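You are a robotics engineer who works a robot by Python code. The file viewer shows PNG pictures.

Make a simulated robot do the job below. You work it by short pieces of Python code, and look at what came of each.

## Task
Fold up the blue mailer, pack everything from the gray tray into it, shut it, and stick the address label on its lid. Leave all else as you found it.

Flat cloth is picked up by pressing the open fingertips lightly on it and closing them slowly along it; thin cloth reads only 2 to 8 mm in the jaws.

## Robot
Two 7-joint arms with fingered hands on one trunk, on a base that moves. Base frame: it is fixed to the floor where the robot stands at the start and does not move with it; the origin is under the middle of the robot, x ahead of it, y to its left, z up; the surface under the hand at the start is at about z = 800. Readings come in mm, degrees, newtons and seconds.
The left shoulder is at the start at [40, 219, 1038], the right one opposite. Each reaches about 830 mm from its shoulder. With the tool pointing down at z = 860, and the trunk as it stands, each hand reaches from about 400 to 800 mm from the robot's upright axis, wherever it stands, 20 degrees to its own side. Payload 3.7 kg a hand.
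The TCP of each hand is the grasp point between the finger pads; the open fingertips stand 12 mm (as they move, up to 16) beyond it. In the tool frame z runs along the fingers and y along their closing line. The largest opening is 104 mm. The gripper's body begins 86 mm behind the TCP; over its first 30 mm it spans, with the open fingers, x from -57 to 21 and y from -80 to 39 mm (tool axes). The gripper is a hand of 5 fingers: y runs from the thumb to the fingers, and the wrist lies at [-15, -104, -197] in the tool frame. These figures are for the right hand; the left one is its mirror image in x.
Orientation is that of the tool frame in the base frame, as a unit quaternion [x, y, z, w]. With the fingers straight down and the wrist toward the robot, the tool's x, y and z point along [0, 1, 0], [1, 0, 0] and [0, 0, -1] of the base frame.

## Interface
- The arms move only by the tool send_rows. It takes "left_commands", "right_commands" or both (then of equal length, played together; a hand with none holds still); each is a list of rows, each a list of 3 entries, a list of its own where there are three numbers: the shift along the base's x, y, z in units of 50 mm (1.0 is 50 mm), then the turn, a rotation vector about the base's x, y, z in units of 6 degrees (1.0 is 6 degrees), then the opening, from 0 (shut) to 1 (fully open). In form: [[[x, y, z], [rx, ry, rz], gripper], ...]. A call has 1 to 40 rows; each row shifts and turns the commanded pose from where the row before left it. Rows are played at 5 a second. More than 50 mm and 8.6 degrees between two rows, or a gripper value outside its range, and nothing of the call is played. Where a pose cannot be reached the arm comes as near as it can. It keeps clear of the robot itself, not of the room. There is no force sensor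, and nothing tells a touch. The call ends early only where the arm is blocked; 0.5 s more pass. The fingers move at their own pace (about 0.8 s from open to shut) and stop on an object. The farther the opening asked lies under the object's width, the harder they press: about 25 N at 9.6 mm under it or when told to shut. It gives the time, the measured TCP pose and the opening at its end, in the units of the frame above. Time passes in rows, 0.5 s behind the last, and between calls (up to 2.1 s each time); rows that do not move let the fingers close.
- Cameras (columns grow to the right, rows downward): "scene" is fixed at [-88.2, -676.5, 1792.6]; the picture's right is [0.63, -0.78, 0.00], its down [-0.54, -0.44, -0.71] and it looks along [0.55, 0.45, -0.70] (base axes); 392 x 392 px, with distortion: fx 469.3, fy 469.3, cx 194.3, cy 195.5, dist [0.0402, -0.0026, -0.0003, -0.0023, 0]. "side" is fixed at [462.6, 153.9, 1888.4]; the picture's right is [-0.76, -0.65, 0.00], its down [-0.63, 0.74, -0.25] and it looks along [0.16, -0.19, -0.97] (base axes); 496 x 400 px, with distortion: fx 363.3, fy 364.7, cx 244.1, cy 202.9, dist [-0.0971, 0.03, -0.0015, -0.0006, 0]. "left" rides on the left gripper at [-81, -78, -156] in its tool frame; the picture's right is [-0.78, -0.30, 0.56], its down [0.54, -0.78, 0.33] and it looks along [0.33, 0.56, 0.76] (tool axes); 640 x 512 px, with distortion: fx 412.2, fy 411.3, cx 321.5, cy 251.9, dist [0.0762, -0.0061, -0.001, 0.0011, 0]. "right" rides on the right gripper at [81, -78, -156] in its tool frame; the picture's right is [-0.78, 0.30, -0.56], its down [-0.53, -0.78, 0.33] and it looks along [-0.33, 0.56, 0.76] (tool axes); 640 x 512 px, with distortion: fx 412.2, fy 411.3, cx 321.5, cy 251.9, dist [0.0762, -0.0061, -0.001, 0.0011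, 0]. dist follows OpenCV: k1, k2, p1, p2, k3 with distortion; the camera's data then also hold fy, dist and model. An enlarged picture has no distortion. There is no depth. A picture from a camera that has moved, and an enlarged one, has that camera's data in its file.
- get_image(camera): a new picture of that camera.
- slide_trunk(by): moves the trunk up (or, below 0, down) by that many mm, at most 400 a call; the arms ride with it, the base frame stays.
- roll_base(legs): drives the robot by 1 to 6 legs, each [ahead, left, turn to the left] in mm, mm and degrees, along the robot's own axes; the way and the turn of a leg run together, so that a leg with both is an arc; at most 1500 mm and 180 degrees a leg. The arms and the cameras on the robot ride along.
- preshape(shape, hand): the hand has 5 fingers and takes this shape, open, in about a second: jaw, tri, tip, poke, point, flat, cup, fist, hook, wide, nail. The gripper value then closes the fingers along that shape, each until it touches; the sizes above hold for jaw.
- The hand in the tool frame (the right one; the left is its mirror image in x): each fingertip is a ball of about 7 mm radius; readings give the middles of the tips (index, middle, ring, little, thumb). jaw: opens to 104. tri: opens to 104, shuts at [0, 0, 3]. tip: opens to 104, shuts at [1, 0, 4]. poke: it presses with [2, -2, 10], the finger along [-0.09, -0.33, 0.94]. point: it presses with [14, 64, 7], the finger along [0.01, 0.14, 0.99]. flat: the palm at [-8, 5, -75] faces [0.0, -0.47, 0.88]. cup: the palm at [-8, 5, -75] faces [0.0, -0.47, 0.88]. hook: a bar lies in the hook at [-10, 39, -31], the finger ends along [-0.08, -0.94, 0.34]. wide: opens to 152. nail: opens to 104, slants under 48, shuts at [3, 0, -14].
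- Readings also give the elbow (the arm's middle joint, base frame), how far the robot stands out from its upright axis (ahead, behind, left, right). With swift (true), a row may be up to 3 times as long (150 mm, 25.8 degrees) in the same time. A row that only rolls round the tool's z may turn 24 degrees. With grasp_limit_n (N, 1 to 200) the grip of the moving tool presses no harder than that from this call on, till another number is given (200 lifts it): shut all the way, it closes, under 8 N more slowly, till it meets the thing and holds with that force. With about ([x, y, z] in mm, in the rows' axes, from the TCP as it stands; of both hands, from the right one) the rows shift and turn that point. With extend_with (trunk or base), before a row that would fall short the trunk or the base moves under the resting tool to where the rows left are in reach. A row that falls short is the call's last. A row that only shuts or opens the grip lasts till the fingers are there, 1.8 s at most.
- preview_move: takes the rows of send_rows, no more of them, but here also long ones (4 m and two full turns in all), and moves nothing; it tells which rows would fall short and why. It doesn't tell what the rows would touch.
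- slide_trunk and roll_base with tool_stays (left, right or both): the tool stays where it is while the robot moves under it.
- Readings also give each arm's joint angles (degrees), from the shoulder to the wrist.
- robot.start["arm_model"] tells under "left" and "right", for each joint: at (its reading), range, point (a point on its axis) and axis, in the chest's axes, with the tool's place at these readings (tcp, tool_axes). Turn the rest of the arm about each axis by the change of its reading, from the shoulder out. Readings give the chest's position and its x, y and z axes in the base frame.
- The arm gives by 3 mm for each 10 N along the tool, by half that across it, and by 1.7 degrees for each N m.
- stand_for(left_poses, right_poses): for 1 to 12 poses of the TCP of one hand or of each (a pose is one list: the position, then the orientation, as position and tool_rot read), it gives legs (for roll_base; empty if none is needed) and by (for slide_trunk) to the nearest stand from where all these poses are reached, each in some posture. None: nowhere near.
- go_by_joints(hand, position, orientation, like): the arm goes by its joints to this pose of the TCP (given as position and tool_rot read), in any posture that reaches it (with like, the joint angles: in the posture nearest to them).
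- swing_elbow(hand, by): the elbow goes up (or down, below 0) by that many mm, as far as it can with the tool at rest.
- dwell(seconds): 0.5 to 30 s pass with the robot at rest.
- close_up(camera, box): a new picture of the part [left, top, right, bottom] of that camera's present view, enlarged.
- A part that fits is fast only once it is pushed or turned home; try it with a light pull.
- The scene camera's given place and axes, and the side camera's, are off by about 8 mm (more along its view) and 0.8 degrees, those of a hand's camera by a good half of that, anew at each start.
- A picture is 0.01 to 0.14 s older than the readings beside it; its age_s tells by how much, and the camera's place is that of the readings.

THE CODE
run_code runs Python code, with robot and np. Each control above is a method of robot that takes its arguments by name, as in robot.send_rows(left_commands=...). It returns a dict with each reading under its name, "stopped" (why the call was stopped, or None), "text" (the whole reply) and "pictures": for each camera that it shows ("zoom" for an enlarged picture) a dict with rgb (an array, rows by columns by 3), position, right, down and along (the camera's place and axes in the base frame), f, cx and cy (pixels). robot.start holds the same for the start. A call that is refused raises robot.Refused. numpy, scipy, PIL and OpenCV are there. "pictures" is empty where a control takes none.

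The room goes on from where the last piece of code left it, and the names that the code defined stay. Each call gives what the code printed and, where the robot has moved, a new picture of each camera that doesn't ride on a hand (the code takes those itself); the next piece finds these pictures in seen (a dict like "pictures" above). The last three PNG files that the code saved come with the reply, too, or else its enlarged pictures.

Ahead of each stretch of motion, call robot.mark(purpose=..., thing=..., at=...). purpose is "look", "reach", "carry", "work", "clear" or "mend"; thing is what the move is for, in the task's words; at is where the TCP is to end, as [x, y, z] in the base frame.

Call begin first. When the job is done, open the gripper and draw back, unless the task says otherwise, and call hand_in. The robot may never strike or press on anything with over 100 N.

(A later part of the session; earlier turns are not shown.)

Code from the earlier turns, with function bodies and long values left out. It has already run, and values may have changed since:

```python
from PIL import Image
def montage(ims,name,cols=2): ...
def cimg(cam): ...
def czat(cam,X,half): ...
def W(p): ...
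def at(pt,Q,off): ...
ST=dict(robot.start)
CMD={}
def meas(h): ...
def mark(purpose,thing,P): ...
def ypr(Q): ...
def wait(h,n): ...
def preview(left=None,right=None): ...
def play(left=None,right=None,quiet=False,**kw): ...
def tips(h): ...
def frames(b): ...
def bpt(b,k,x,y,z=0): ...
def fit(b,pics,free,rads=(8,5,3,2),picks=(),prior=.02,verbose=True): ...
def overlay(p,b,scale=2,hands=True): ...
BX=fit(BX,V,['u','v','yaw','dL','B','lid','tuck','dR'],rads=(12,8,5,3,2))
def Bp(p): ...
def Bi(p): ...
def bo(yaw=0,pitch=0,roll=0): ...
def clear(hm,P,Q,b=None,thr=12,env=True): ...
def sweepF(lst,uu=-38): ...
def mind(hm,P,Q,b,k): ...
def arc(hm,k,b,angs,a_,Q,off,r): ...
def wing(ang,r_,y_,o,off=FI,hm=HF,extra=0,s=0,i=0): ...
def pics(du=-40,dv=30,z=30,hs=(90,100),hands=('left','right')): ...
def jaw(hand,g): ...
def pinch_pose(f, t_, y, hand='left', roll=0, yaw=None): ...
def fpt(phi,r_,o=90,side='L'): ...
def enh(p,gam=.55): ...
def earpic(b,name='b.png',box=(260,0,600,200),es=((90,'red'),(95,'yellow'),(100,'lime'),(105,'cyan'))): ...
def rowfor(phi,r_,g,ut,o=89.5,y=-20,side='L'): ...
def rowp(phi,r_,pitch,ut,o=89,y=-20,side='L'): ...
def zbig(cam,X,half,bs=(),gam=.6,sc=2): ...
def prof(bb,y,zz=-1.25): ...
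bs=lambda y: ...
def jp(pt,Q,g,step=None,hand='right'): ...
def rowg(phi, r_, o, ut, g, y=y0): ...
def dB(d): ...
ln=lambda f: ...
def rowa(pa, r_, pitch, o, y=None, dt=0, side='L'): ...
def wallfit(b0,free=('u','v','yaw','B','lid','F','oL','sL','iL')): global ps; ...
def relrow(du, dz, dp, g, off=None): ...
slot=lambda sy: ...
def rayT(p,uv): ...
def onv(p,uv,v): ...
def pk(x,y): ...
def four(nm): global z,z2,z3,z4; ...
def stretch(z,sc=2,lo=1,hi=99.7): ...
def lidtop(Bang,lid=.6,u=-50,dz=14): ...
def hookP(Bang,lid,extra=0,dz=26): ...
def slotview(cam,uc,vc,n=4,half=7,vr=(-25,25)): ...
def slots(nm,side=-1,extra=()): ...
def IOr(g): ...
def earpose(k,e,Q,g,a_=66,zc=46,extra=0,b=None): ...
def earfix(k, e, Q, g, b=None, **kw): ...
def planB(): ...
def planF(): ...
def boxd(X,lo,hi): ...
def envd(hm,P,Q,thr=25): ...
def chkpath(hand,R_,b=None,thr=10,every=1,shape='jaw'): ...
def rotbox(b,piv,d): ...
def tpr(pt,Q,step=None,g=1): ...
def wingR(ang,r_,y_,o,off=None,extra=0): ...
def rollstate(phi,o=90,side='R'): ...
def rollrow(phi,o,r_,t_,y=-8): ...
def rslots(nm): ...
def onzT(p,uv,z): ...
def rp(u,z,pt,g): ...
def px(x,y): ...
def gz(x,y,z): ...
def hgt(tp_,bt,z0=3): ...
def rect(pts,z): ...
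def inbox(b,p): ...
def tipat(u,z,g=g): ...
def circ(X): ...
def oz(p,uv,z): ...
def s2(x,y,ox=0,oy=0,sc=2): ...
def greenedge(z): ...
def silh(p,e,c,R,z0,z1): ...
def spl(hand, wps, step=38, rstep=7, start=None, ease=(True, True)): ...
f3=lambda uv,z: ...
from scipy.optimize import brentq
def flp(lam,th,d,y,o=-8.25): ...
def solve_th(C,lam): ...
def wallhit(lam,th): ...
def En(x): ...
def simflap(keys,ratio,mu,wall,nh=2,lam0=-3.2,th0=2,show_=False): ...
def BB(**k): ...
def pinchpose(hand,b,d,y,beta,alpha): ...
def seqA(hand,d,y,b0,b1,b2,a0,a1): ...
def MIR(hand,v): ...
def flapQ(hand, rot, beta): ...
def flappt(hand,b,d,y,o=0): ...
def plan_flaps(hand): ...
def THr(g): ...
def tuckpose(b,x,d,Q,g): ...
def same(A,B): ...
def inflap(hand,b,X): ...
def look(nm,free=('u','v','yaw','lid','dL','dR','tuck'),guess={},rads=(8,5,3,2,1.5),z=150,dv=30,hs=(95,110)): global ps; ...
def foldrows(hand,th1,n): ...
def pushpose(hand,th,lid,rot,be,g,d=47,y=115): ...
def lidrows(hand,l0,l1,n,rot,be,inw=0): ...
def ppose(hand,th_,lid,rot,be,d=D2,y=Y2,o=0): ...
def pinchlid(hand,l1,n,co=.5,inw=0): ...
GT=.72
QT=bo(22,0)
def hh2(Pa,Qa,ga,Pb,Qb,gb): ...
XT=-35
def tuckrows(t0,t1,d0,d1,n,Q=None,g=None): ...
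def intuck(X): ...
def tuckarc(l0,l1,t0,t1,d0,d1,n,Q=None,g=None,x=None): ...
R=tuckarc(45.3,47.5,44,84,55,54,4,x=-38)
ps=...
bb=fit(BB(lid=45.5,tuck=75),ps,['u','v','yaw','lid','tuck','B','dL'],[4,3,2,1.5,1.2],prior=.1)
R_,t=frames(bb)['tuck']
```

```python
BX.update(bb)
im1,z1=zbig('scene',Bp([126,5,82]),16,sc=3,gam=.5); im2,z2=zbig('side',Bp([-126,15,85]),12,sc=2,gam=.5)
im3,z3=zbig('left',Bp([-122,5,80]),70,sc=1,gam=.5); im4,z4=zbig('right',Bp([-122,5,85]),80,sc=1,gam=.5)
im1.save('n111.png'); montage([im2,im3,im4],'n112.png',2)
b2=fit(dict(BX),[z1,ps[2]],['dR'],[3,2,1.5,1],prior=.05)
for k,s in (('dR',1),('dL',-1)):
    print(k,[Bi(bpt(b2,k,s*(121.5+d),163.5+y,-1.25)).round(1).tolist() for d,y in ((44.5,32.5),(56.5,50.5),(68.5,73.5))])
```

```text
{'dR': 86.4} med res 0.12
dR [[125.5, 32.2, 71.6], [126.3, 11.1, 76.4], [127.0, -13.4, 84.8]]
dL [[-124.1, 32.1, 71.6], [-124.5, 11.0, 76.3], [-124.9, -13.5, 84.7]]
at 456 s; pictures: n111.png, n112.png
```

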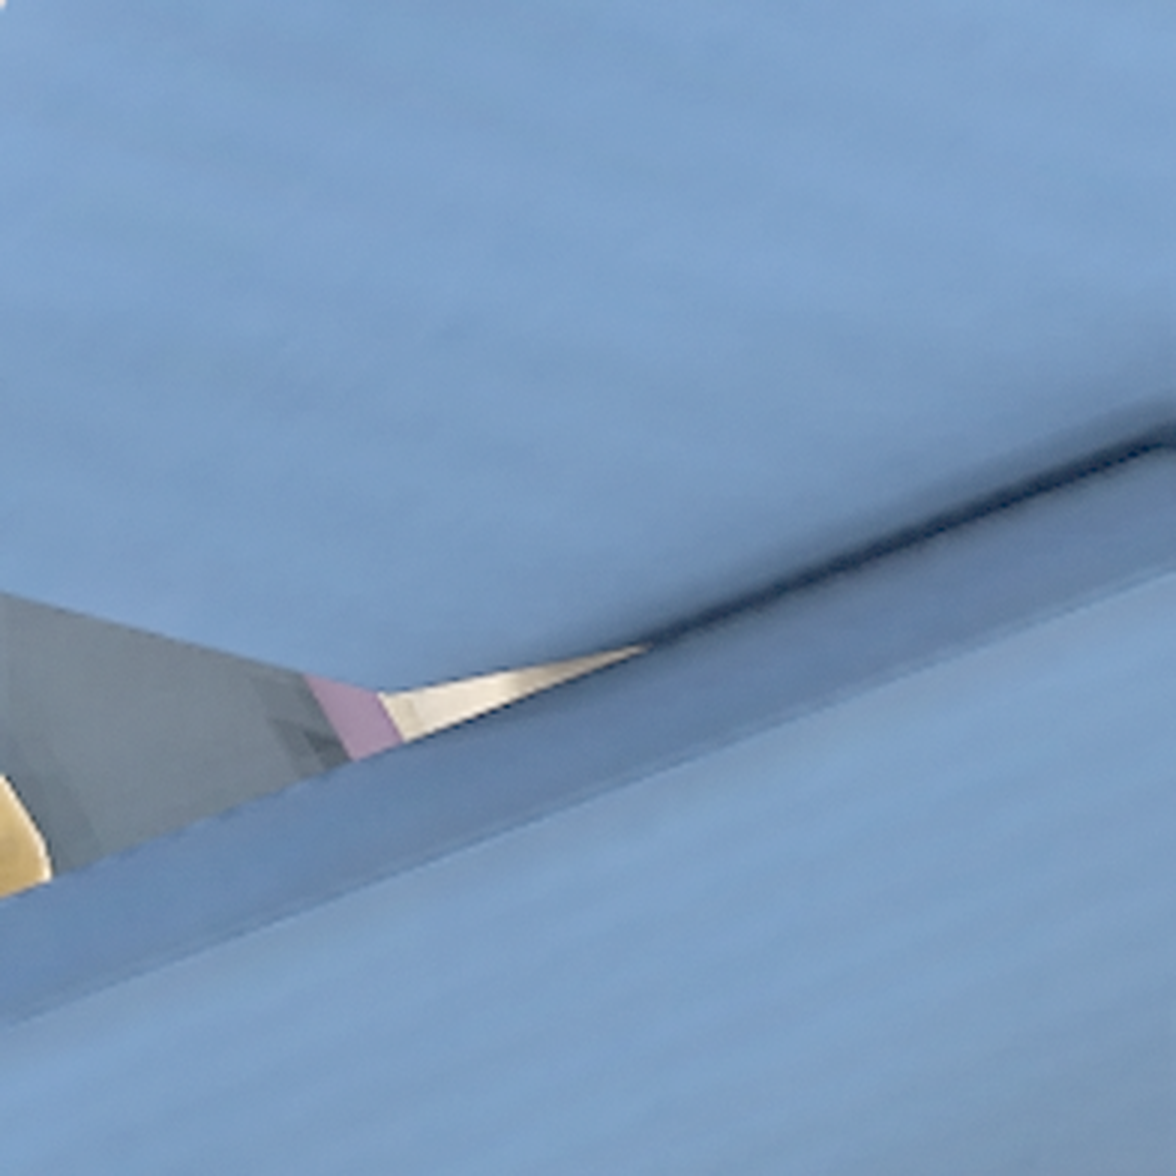

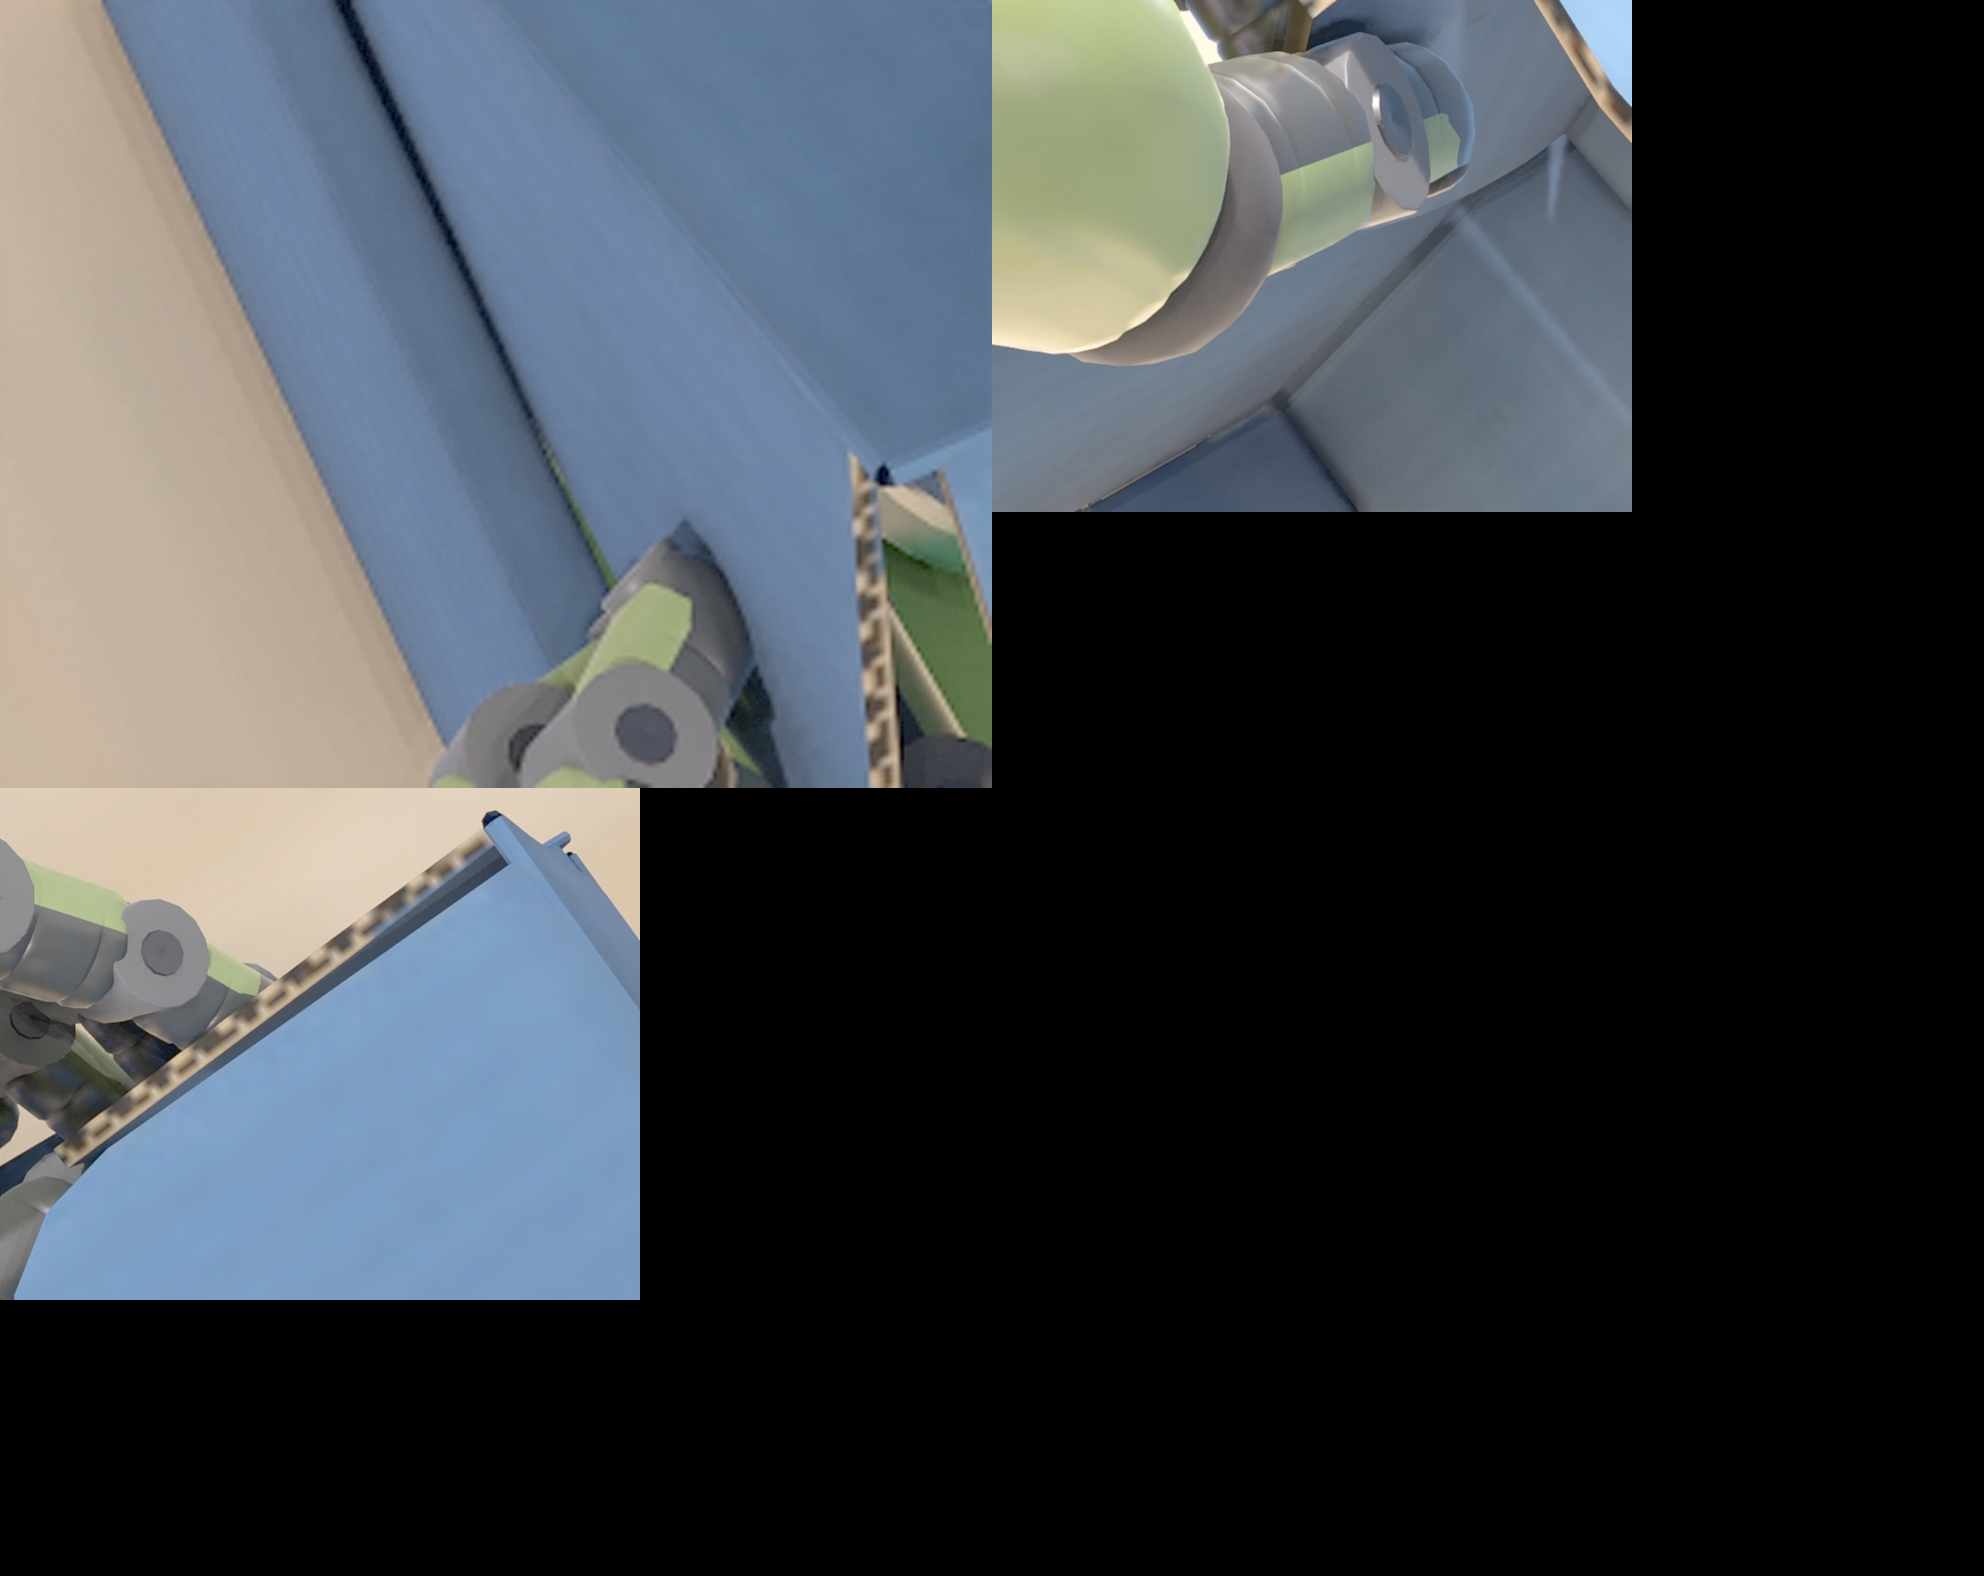

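```python
def corner(lid,tk,d,g,yaw=20,x=-37,oi=8.0,ot=7.5,roll=0):
    b=BB(lid=lid,tuck=tk); R_,t=frames(b)['lid']; X=bpt(b,'tuck',x,331+d,-ot)
    def f(p,ret=False):
        P,Q=at(X,bo(yaw,p,roll),THr(g)); L_=(P+Q.apply(np.array([IOr(g),[-11,7+52*g,4]]))-t)@R_
        return (P,Q,g,L_[:,1]-163.5) if ret else L_[:,2].max()+oi
    return f(brentq(f,-25,60),True)
for tk,d in ((79,58),(83,57),(88,56),(93,55),(100,53),(105,52)):
    P,Q,g,yy=corner(44.2,tk,d,GT,yaw=22); print(tk,Bi(P).round(1),ypr(Q),yy.round(0),round(mind(jaw('left',.03),*meas('left'),BB(tuck=tk),'tuck')[0]))
print('cmd',Bi(CMD['right'][0]).round(1),'meas',Bi(meas('right')[0]).round(1))
```

```text
79 [-53.8 -40.1 182.1] [16.5  5.3 -0. ] [135. 131.] 20
83 [-53.8 -37.5 179.2] [16.5  5.5  0. ] [132. 127.] 18
88 [-53.8 -34.1 175.6] [16.5  5.5  0. ] [127. 122.] 15
93 [-53.9 -30.4 172.1] [16.5  5.1  0. ] [121. 117.] 12
100 [-53.9 -24.5 167.3] [16.5  3.3  0. ] [113. 108.] 9
105 [-54.  -20.4 164. ] [16.5  2.   0. ] [107. 103.] 7
cmd [-55.4 -39.1 168.6] meas [-55.4 -38.7 176.7]
at 456 s; pictures: none, as the robot has not moved
```

```python
R=[corner(44.2,tk,d,GT,yaw=22)[:3] for tk,d in ((85,56.5),(91,55),(97,53.5),(103,52))]
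mark('work','tuck flap of the lid',R[-1][0])
r=play(right=R)
def look2(nm,guess={},free=('u','v','yaw','lid','tuck','B'),cams=('left','right'),rads=(6,4,3,2,1.5,1.2),z=120):
    global ps
    ps=[czat('side',W(Bp([-10,-10,z])),75),czat('scene',W(Bp([20,-10,z-15])),80)]+[cimg(c) for c in cams]
    b=fit(BB(**guess),ps,list(free),list(rads),prior=.1); BX.update(b)
    montage([overlay(p,b,2) if i<2 else overlay(p,b,1).resize((960,768),Image.LANCZOS) for i,p in enumerate(ps)],nm,2)
    R_,t=frames(b)['lid']; print('fingers on lid',((tips('right')[:3]-t)@R_-[0,163.5,0]).round(1).tolist(),'thumb on tuck',intuck(tips('right')[4]),ST['right_fingertips'][0],ST['right_fingertips'][4])
look2('n113.png',dict(tuck=99)); print(inflap('left',BX,tips('left')).tolist())
```

```text
left P [310.9 -77.6 122.7] ypr [ 11.   54.7 -75.8] w 0.2 jaw dev [-2.1  0.5 -1.1] 0.3deg q [16, 25, -39, 111, -51, -61, 148]
right P [380.7 -77.7 168.7] ypr [16.5  2.3 -0.1] w 75.6 jaw dev [-1.8 -1.2  3.4] 0.1deg q [88, 4, -81, 76, 54, -74, 54]
stand [ 454.2 -658.3   -2.5   90.4] t 457.1
{'u': 438.2, 'v': -60.4, 'yaw': -5.5, 'lid': 42.5, 'tuck': 99.9, 'B': 89.3} med res 0.19
fingers on lid [[-79.0, 111.7, -6.4], [-61.2, 108.8, -9.4], [-45.7, 109.7, -14.0]] thumb on tuck [-38.2  56.1  -6.5] [6.7, 45.8, 4.2] [-0.4, -45.4, 3.1]
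[[49.2, 110.7, -5.8], [61.6, 100.3, -8.2], [77.5, 93.4, -7.4], [94.3, 89.3, -17.5], [57.7, 108.4, 5.8]]
at 457 s; pictures: scene, side, n113.png
```

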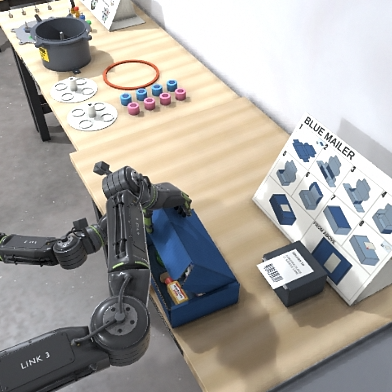

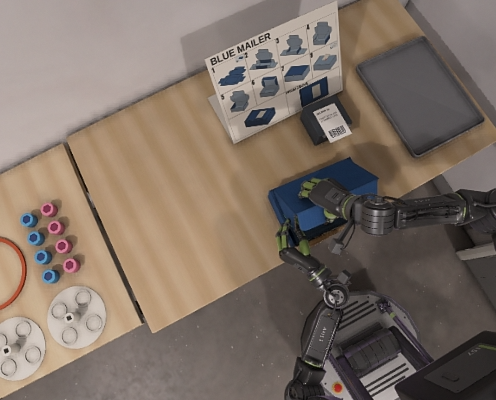

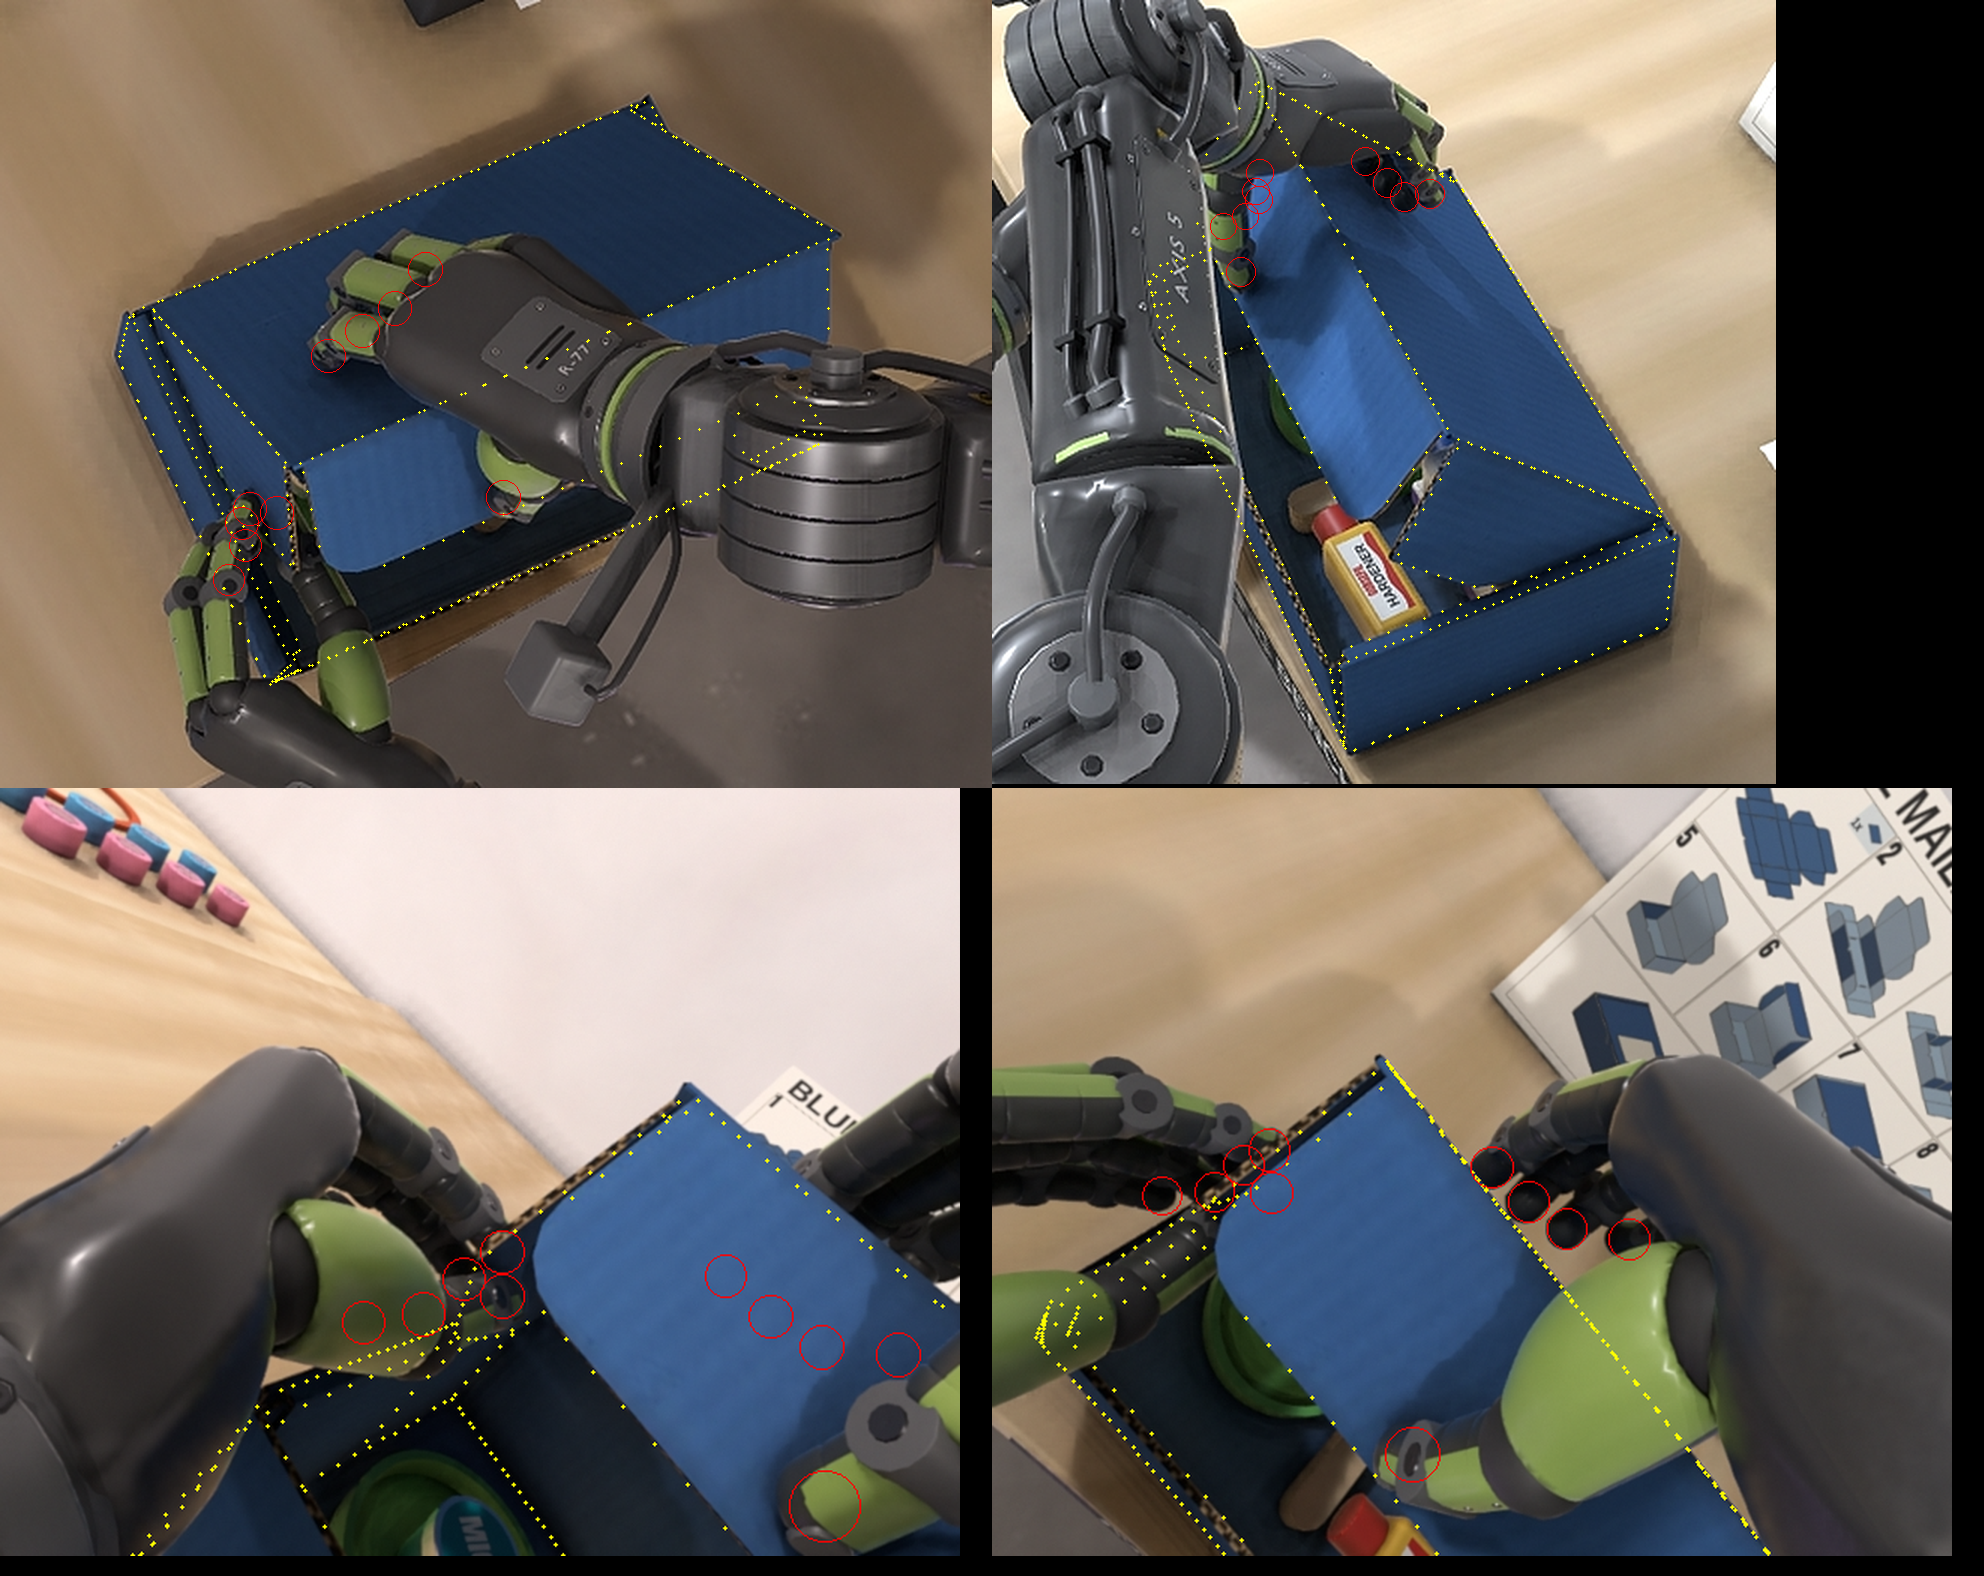

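```python
P,Q=CMD['left']; gl=.24
Lo=[(P,Q,gl)]
L=spl('left',[(P+dB([-22,-62,-3]),Q,gl,20),(P+dB([-75,-85,10]),Q,gl)],step=30,start=Lo[-1],ease=(True,False))
for p,q,g in Lo+L: print(Bi(p).round(0),clear(jaw('left',g),p,q,BX,thr=14),hh2(p,q,g,*CMD['right'],GT))
pv=preview(left=Lo+L)
R=[]
for lid_,tk,d in zip(np.linspace(46,70,7),(104,106,107,108,108,108,107),(52,51,50,50,49,49,48)):
    P_,Q_,g,yy=corner(lid_,tk,d,GT,yaw=22,oi=6.5,ot=6.5); R.append((P_,Q_,g)); print(lid_,tk,Bi(P_).round(0),ypr(Q_),yy.round(0),clear(jaw('right',g),P_,Q_,BB(lid=lid_,tuck=tk),thr=9,env=False),'tip',Bi(bpt(BB(lid=lid_,tuck=tk),'tuck',0,403)).round(0),hh2(*L[-1],P_,Q_,g))
pv=preview(right=R)
```

```text
[-123.  -30.  124.] ['thumb/tuck+ 11', 'index/dL- 7', 'middle/dL- 11', 'thumb/dL+ 8'] thumb-index 57
[-128.  -43.  123.] ['index/dL- 12', 'thumb/dL+ 7'] thumb-thumb 65
[-136.  -65.  122.] ['thumb/dL+ 14'] thumb-thumb 73
[-149.  -90.  122.] [] thumb-thumb 89
[-173. -104.  128.] [] thumb-thumb 113
[-198. -115.  134.] [] thumb-thumb 138
preview 6 every row is in reach
left fingertips at the last pose, as now bent (base frame): [[448.0, 37.0, 941.0], [447.0, 40.0, 924.0], [441.0, 43.0, 908.0], [437.0, 58.0, 895.0], [438.0, 29.0, 932.0]]
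46.0 104 [-54. -22. 160.] [16.5  2.   0. ] [105. 101.] ['index/lid- -2', 'middle/lid- 3', 'thumb/tuck- -3'] tip [  0. -69. 135.] thumb-thumb 136
50.0 106 [-54. -25. 151.] [16.5  4.5  0. ] [102.  97.] ['index/lid- -2', 'middle/lid- 2', 'thumb/tuck- -3'] tip [  0. -70. 123.] thumb-thumb 134
54.0 107 [-54. -29. 143.] [16.5  7.1  0. ] [101.  95.] ['index/lid- -2', 'middle/lid- 2', 'thumb/tuck- -3'] tip [  0. -72. 111.] cam-cam 123
58.0 108 [-54. -32. 134.] [16.5 10.5  0. ] [99. 94.] ['index/lid- -2', 'middle/lid- 2', 'ring/lid- 9', 'thumb/lid+ 8', 'thumb/tuck- -3'] tip [  0. -72. 100.] cam-cam 109
62.0 108 [-53. -35. 126.] [16.5 13.2  0. ] [99. 93.] ['index/lid- -2', 'middle/lid- 1', 'ring/lid- 8', 'thumb/lid+ 6', 'thumb/tuck- -3'] tip [  0. -73.  88.] cam-cam 97
66.0 108 [-53. -38. 117.] [16.5 16.7  0. ] [98. 92.] ['index/lid- -2', 'middle/lid- 1', 'ring/lid- 7', 'thumb/lid+ 6', 'thumb/tuck- -3'] tip [  0. -74.  77.] cam-cam 86
70.0 107 [-53. -41. 109.] [16.5 19.5  0. ] [98. 92.] ['thumb/F+ 6', 'index/lid- -2', 'middle/lid- 1', 'ring/lid- 6', 'thumb/lid+ 5', 'thumb/tuck- -3'] tip [  0. -74.  66.] cam-cam 78
preview 7 every row is in reach
right fingertips at the last pose, as now bent (base frame): [[486.0, -125.0, 920.0], [481.0, -141.0, 919.0], [476.0, -157.0, 922.0], [472.0, -173.0, 934.0], [399.0, -124.0, 891.0]]
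at 457 s; pictures: scene, side
```

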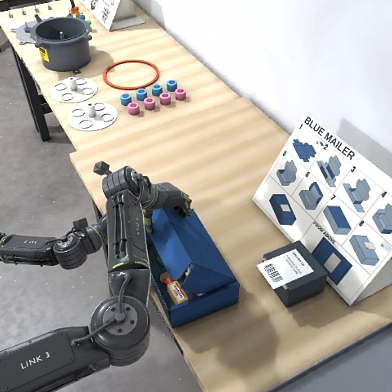

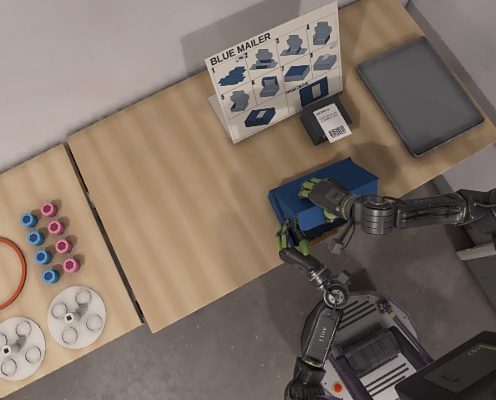

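```python
mark('work','lid of the blue mailer',R[3][0])
r=play(left=Lo+L,right=wait('right',4)+R[:4])
look2('n114.png',dict(lid=57,tuck=105),free=('u','v','yaw','lid','tuck','B','F'),z=100)
print('tip',Bi(bpt(BX,'tuck',0,403)).round(0))
```

```text
left P [ 230.8 -156.7  135.4] ypr [ 10.5  55.1 -75.6] w 24.0 jaw dev [ 0.6 -1.2  1.6] 0.3deg q [0, 42, -30, 129, -48, -62, 153]
right P [380.1 -89.  135.8] ypr [16.3 10.8 -0.1] w 74.6 jaw dev [-1.8 -1.8  2. ] 0.4deg q [84, 8, -86, 87, 41, -70, 66]
stand [ 454.2 -658.3   -2.5   91.6] t 460.7
{'u': 438.2, 'v': -59.6, 'yaw': -5.7, 'lid': 55.6, 'tuck': 105.7, 'B': 90.0, 'F': 84.5} med res 0.28
fingers on lid [[-77.9, 101.4, -5.5], [-60.5, 98.0, -7.4], [-44.8, 97.7, -10.9]] thumb on tuck [-38.   54.3  -6.8] [6.2, 46.2, 3.9] [-0.3, -45.7, 3.1]
tip [  0. -75. 105.]
at 461 s; pictures: scene, side, n114.png
```

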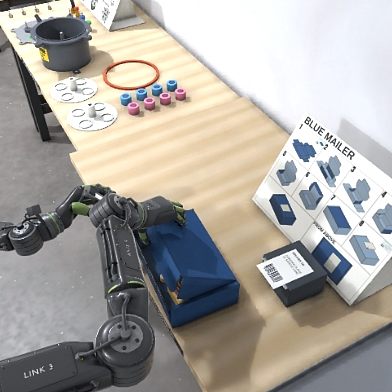

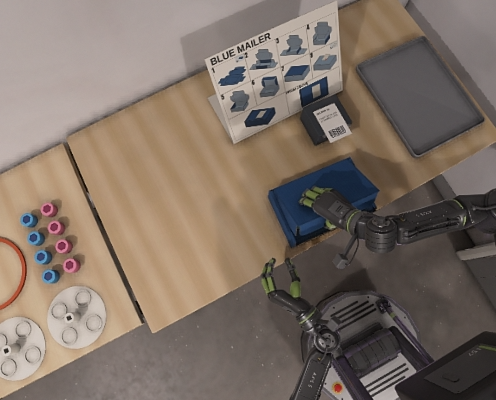

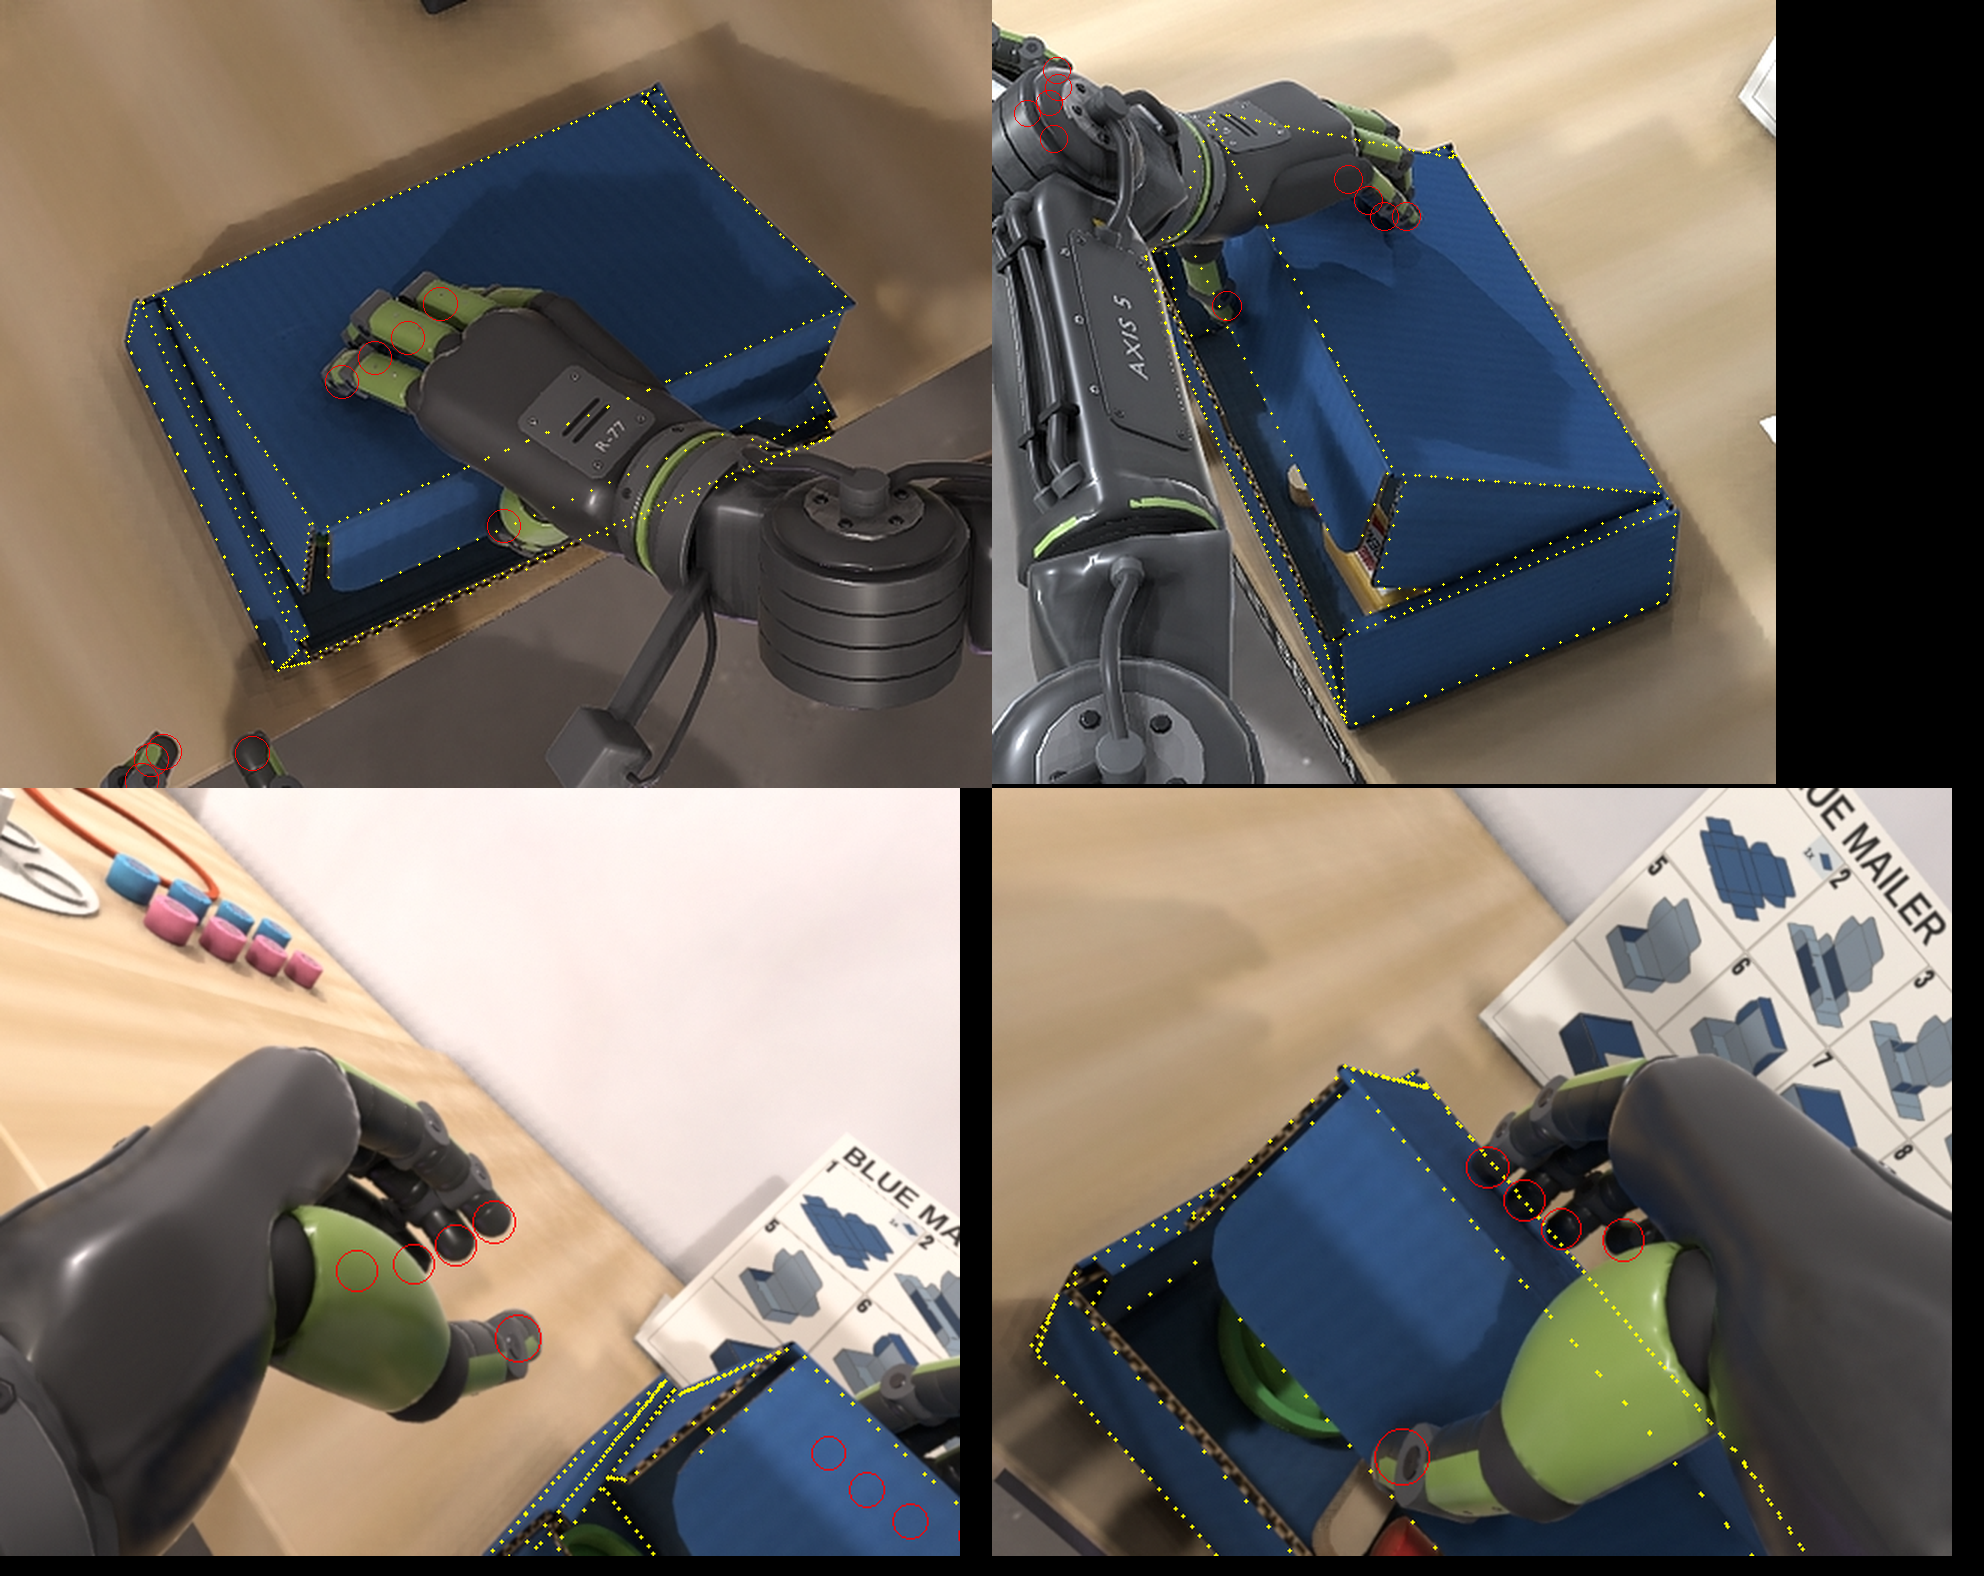

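```python
R=[]
for lid_,tk,d in ((61.5,108,49),(65.5,108,48),(69.5,107,47),(72.5,106,46)):
    P_,Q_,g,yy=corner(lid_,tk,d,GT,yaw=22,oi=6.5,ot=6.5); R.append((P_,Q_,g)); print(lid_,tk,Bi(P_).round(0),ypr(Q_),yy.round(0),clear(jaw('right',g),P_,Q_,BB(lid=lid_,tuck=tk,F=86.5),thr=9,env=False),'tip',Bi(bpt(BB(lid=lid_-2,tuck=tk-2),'tuck',0,403)).round(0),hh2(*CMD['left'],gl,P_,Q_,g))
mark('work','lid of the blue mailer',R[-1][0])
r=play(right=R)
look2('n115.png',dict(lid=70,tuck=104),free=('u','v','yaw','lid','tuck','B','F'),z=90)
print('tip',Bi(bpt(BX,'tuck',0,403)).round(0))
```

```text
61.5 108 [-53. -36. 125.] [16.3 13.4 -0. ] [99. 93.] ['index/lid- -2', 'middle/lid- 1', 'ring/lid- 8', 'thumb/lid+ 6', 'thumb/tuck- -3'] tip [  0. -76.  94.] cam-cam 96
65.5 108 [-53. -39. 117.] [16.3 16.1  0. ] [98. 92.] ['index/lid- -2', 'middle/lid- 1', 'ring/lid- 7', 'thumb/lid+ 5', 'thumb/tuck- -3'] tip [ -0. -77.  83.] cam-cam 87
69.5 107 [-53. -41. 108.] [16.3 18.9  0. ] [98. 92.] ['thumb/F+ 6', 'index/lid- -2', 'middle/lid- 0', 'ring/lid- 6', 'thumb/lid+ 4', 'thumb/tuck- -3'] tip [ -0. -78.  71.] cam-cam 78
72.5 106 [-53. -43. 102.] [16.3 20.9  0. ] [98. 92.] ['thumb/F+ 0', 'index/lid- -2', 'middle/lid- 0', 'ring/lid- 6', 'thumb/lid+ 4', 'thumb/tuck- -3'] tip [ -0. -79.  63.] cam-cam 74
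left P [ 230.8 -156.8  135.6] ypr [ 10.5  55.  -75.7] w 24.0 jaw dev [ 0.7 -1.3  1.8] 0.4deg q [0, 42, -30, 129, -48, -62, 153]
right P [380.2 -98.4 105.1] ypr [16.4 21.5 -0.1] w 77.5 jaw dev [-1.5 -1.1  2.8] 0.7deg q [78, 12, -90, 96, 21, -68, 78]
stand [ 454.2 -658.3   -2.5   91.6] t 462.0
{'u': 438.0, 'v': -59.7, 'yaw': -5.7, 'lid': 70.2, 'tuck': 104.8, 'B': 89.9, 'F': 84.3} med res 0.30
fingers on lid [[-76.2, 99.6, -6.1], [-59.5, 94.0, -6.9], [-43.0, 94.4, -9.0]] thumb on tuck [-37.4  52.1  -7.5] [6.2, 46.2, 3.9] [-0.3, -47.0, 3.4]
tip [ -0. -78.  64.]
at 462 s; pictures: scene, side, n115.png
```

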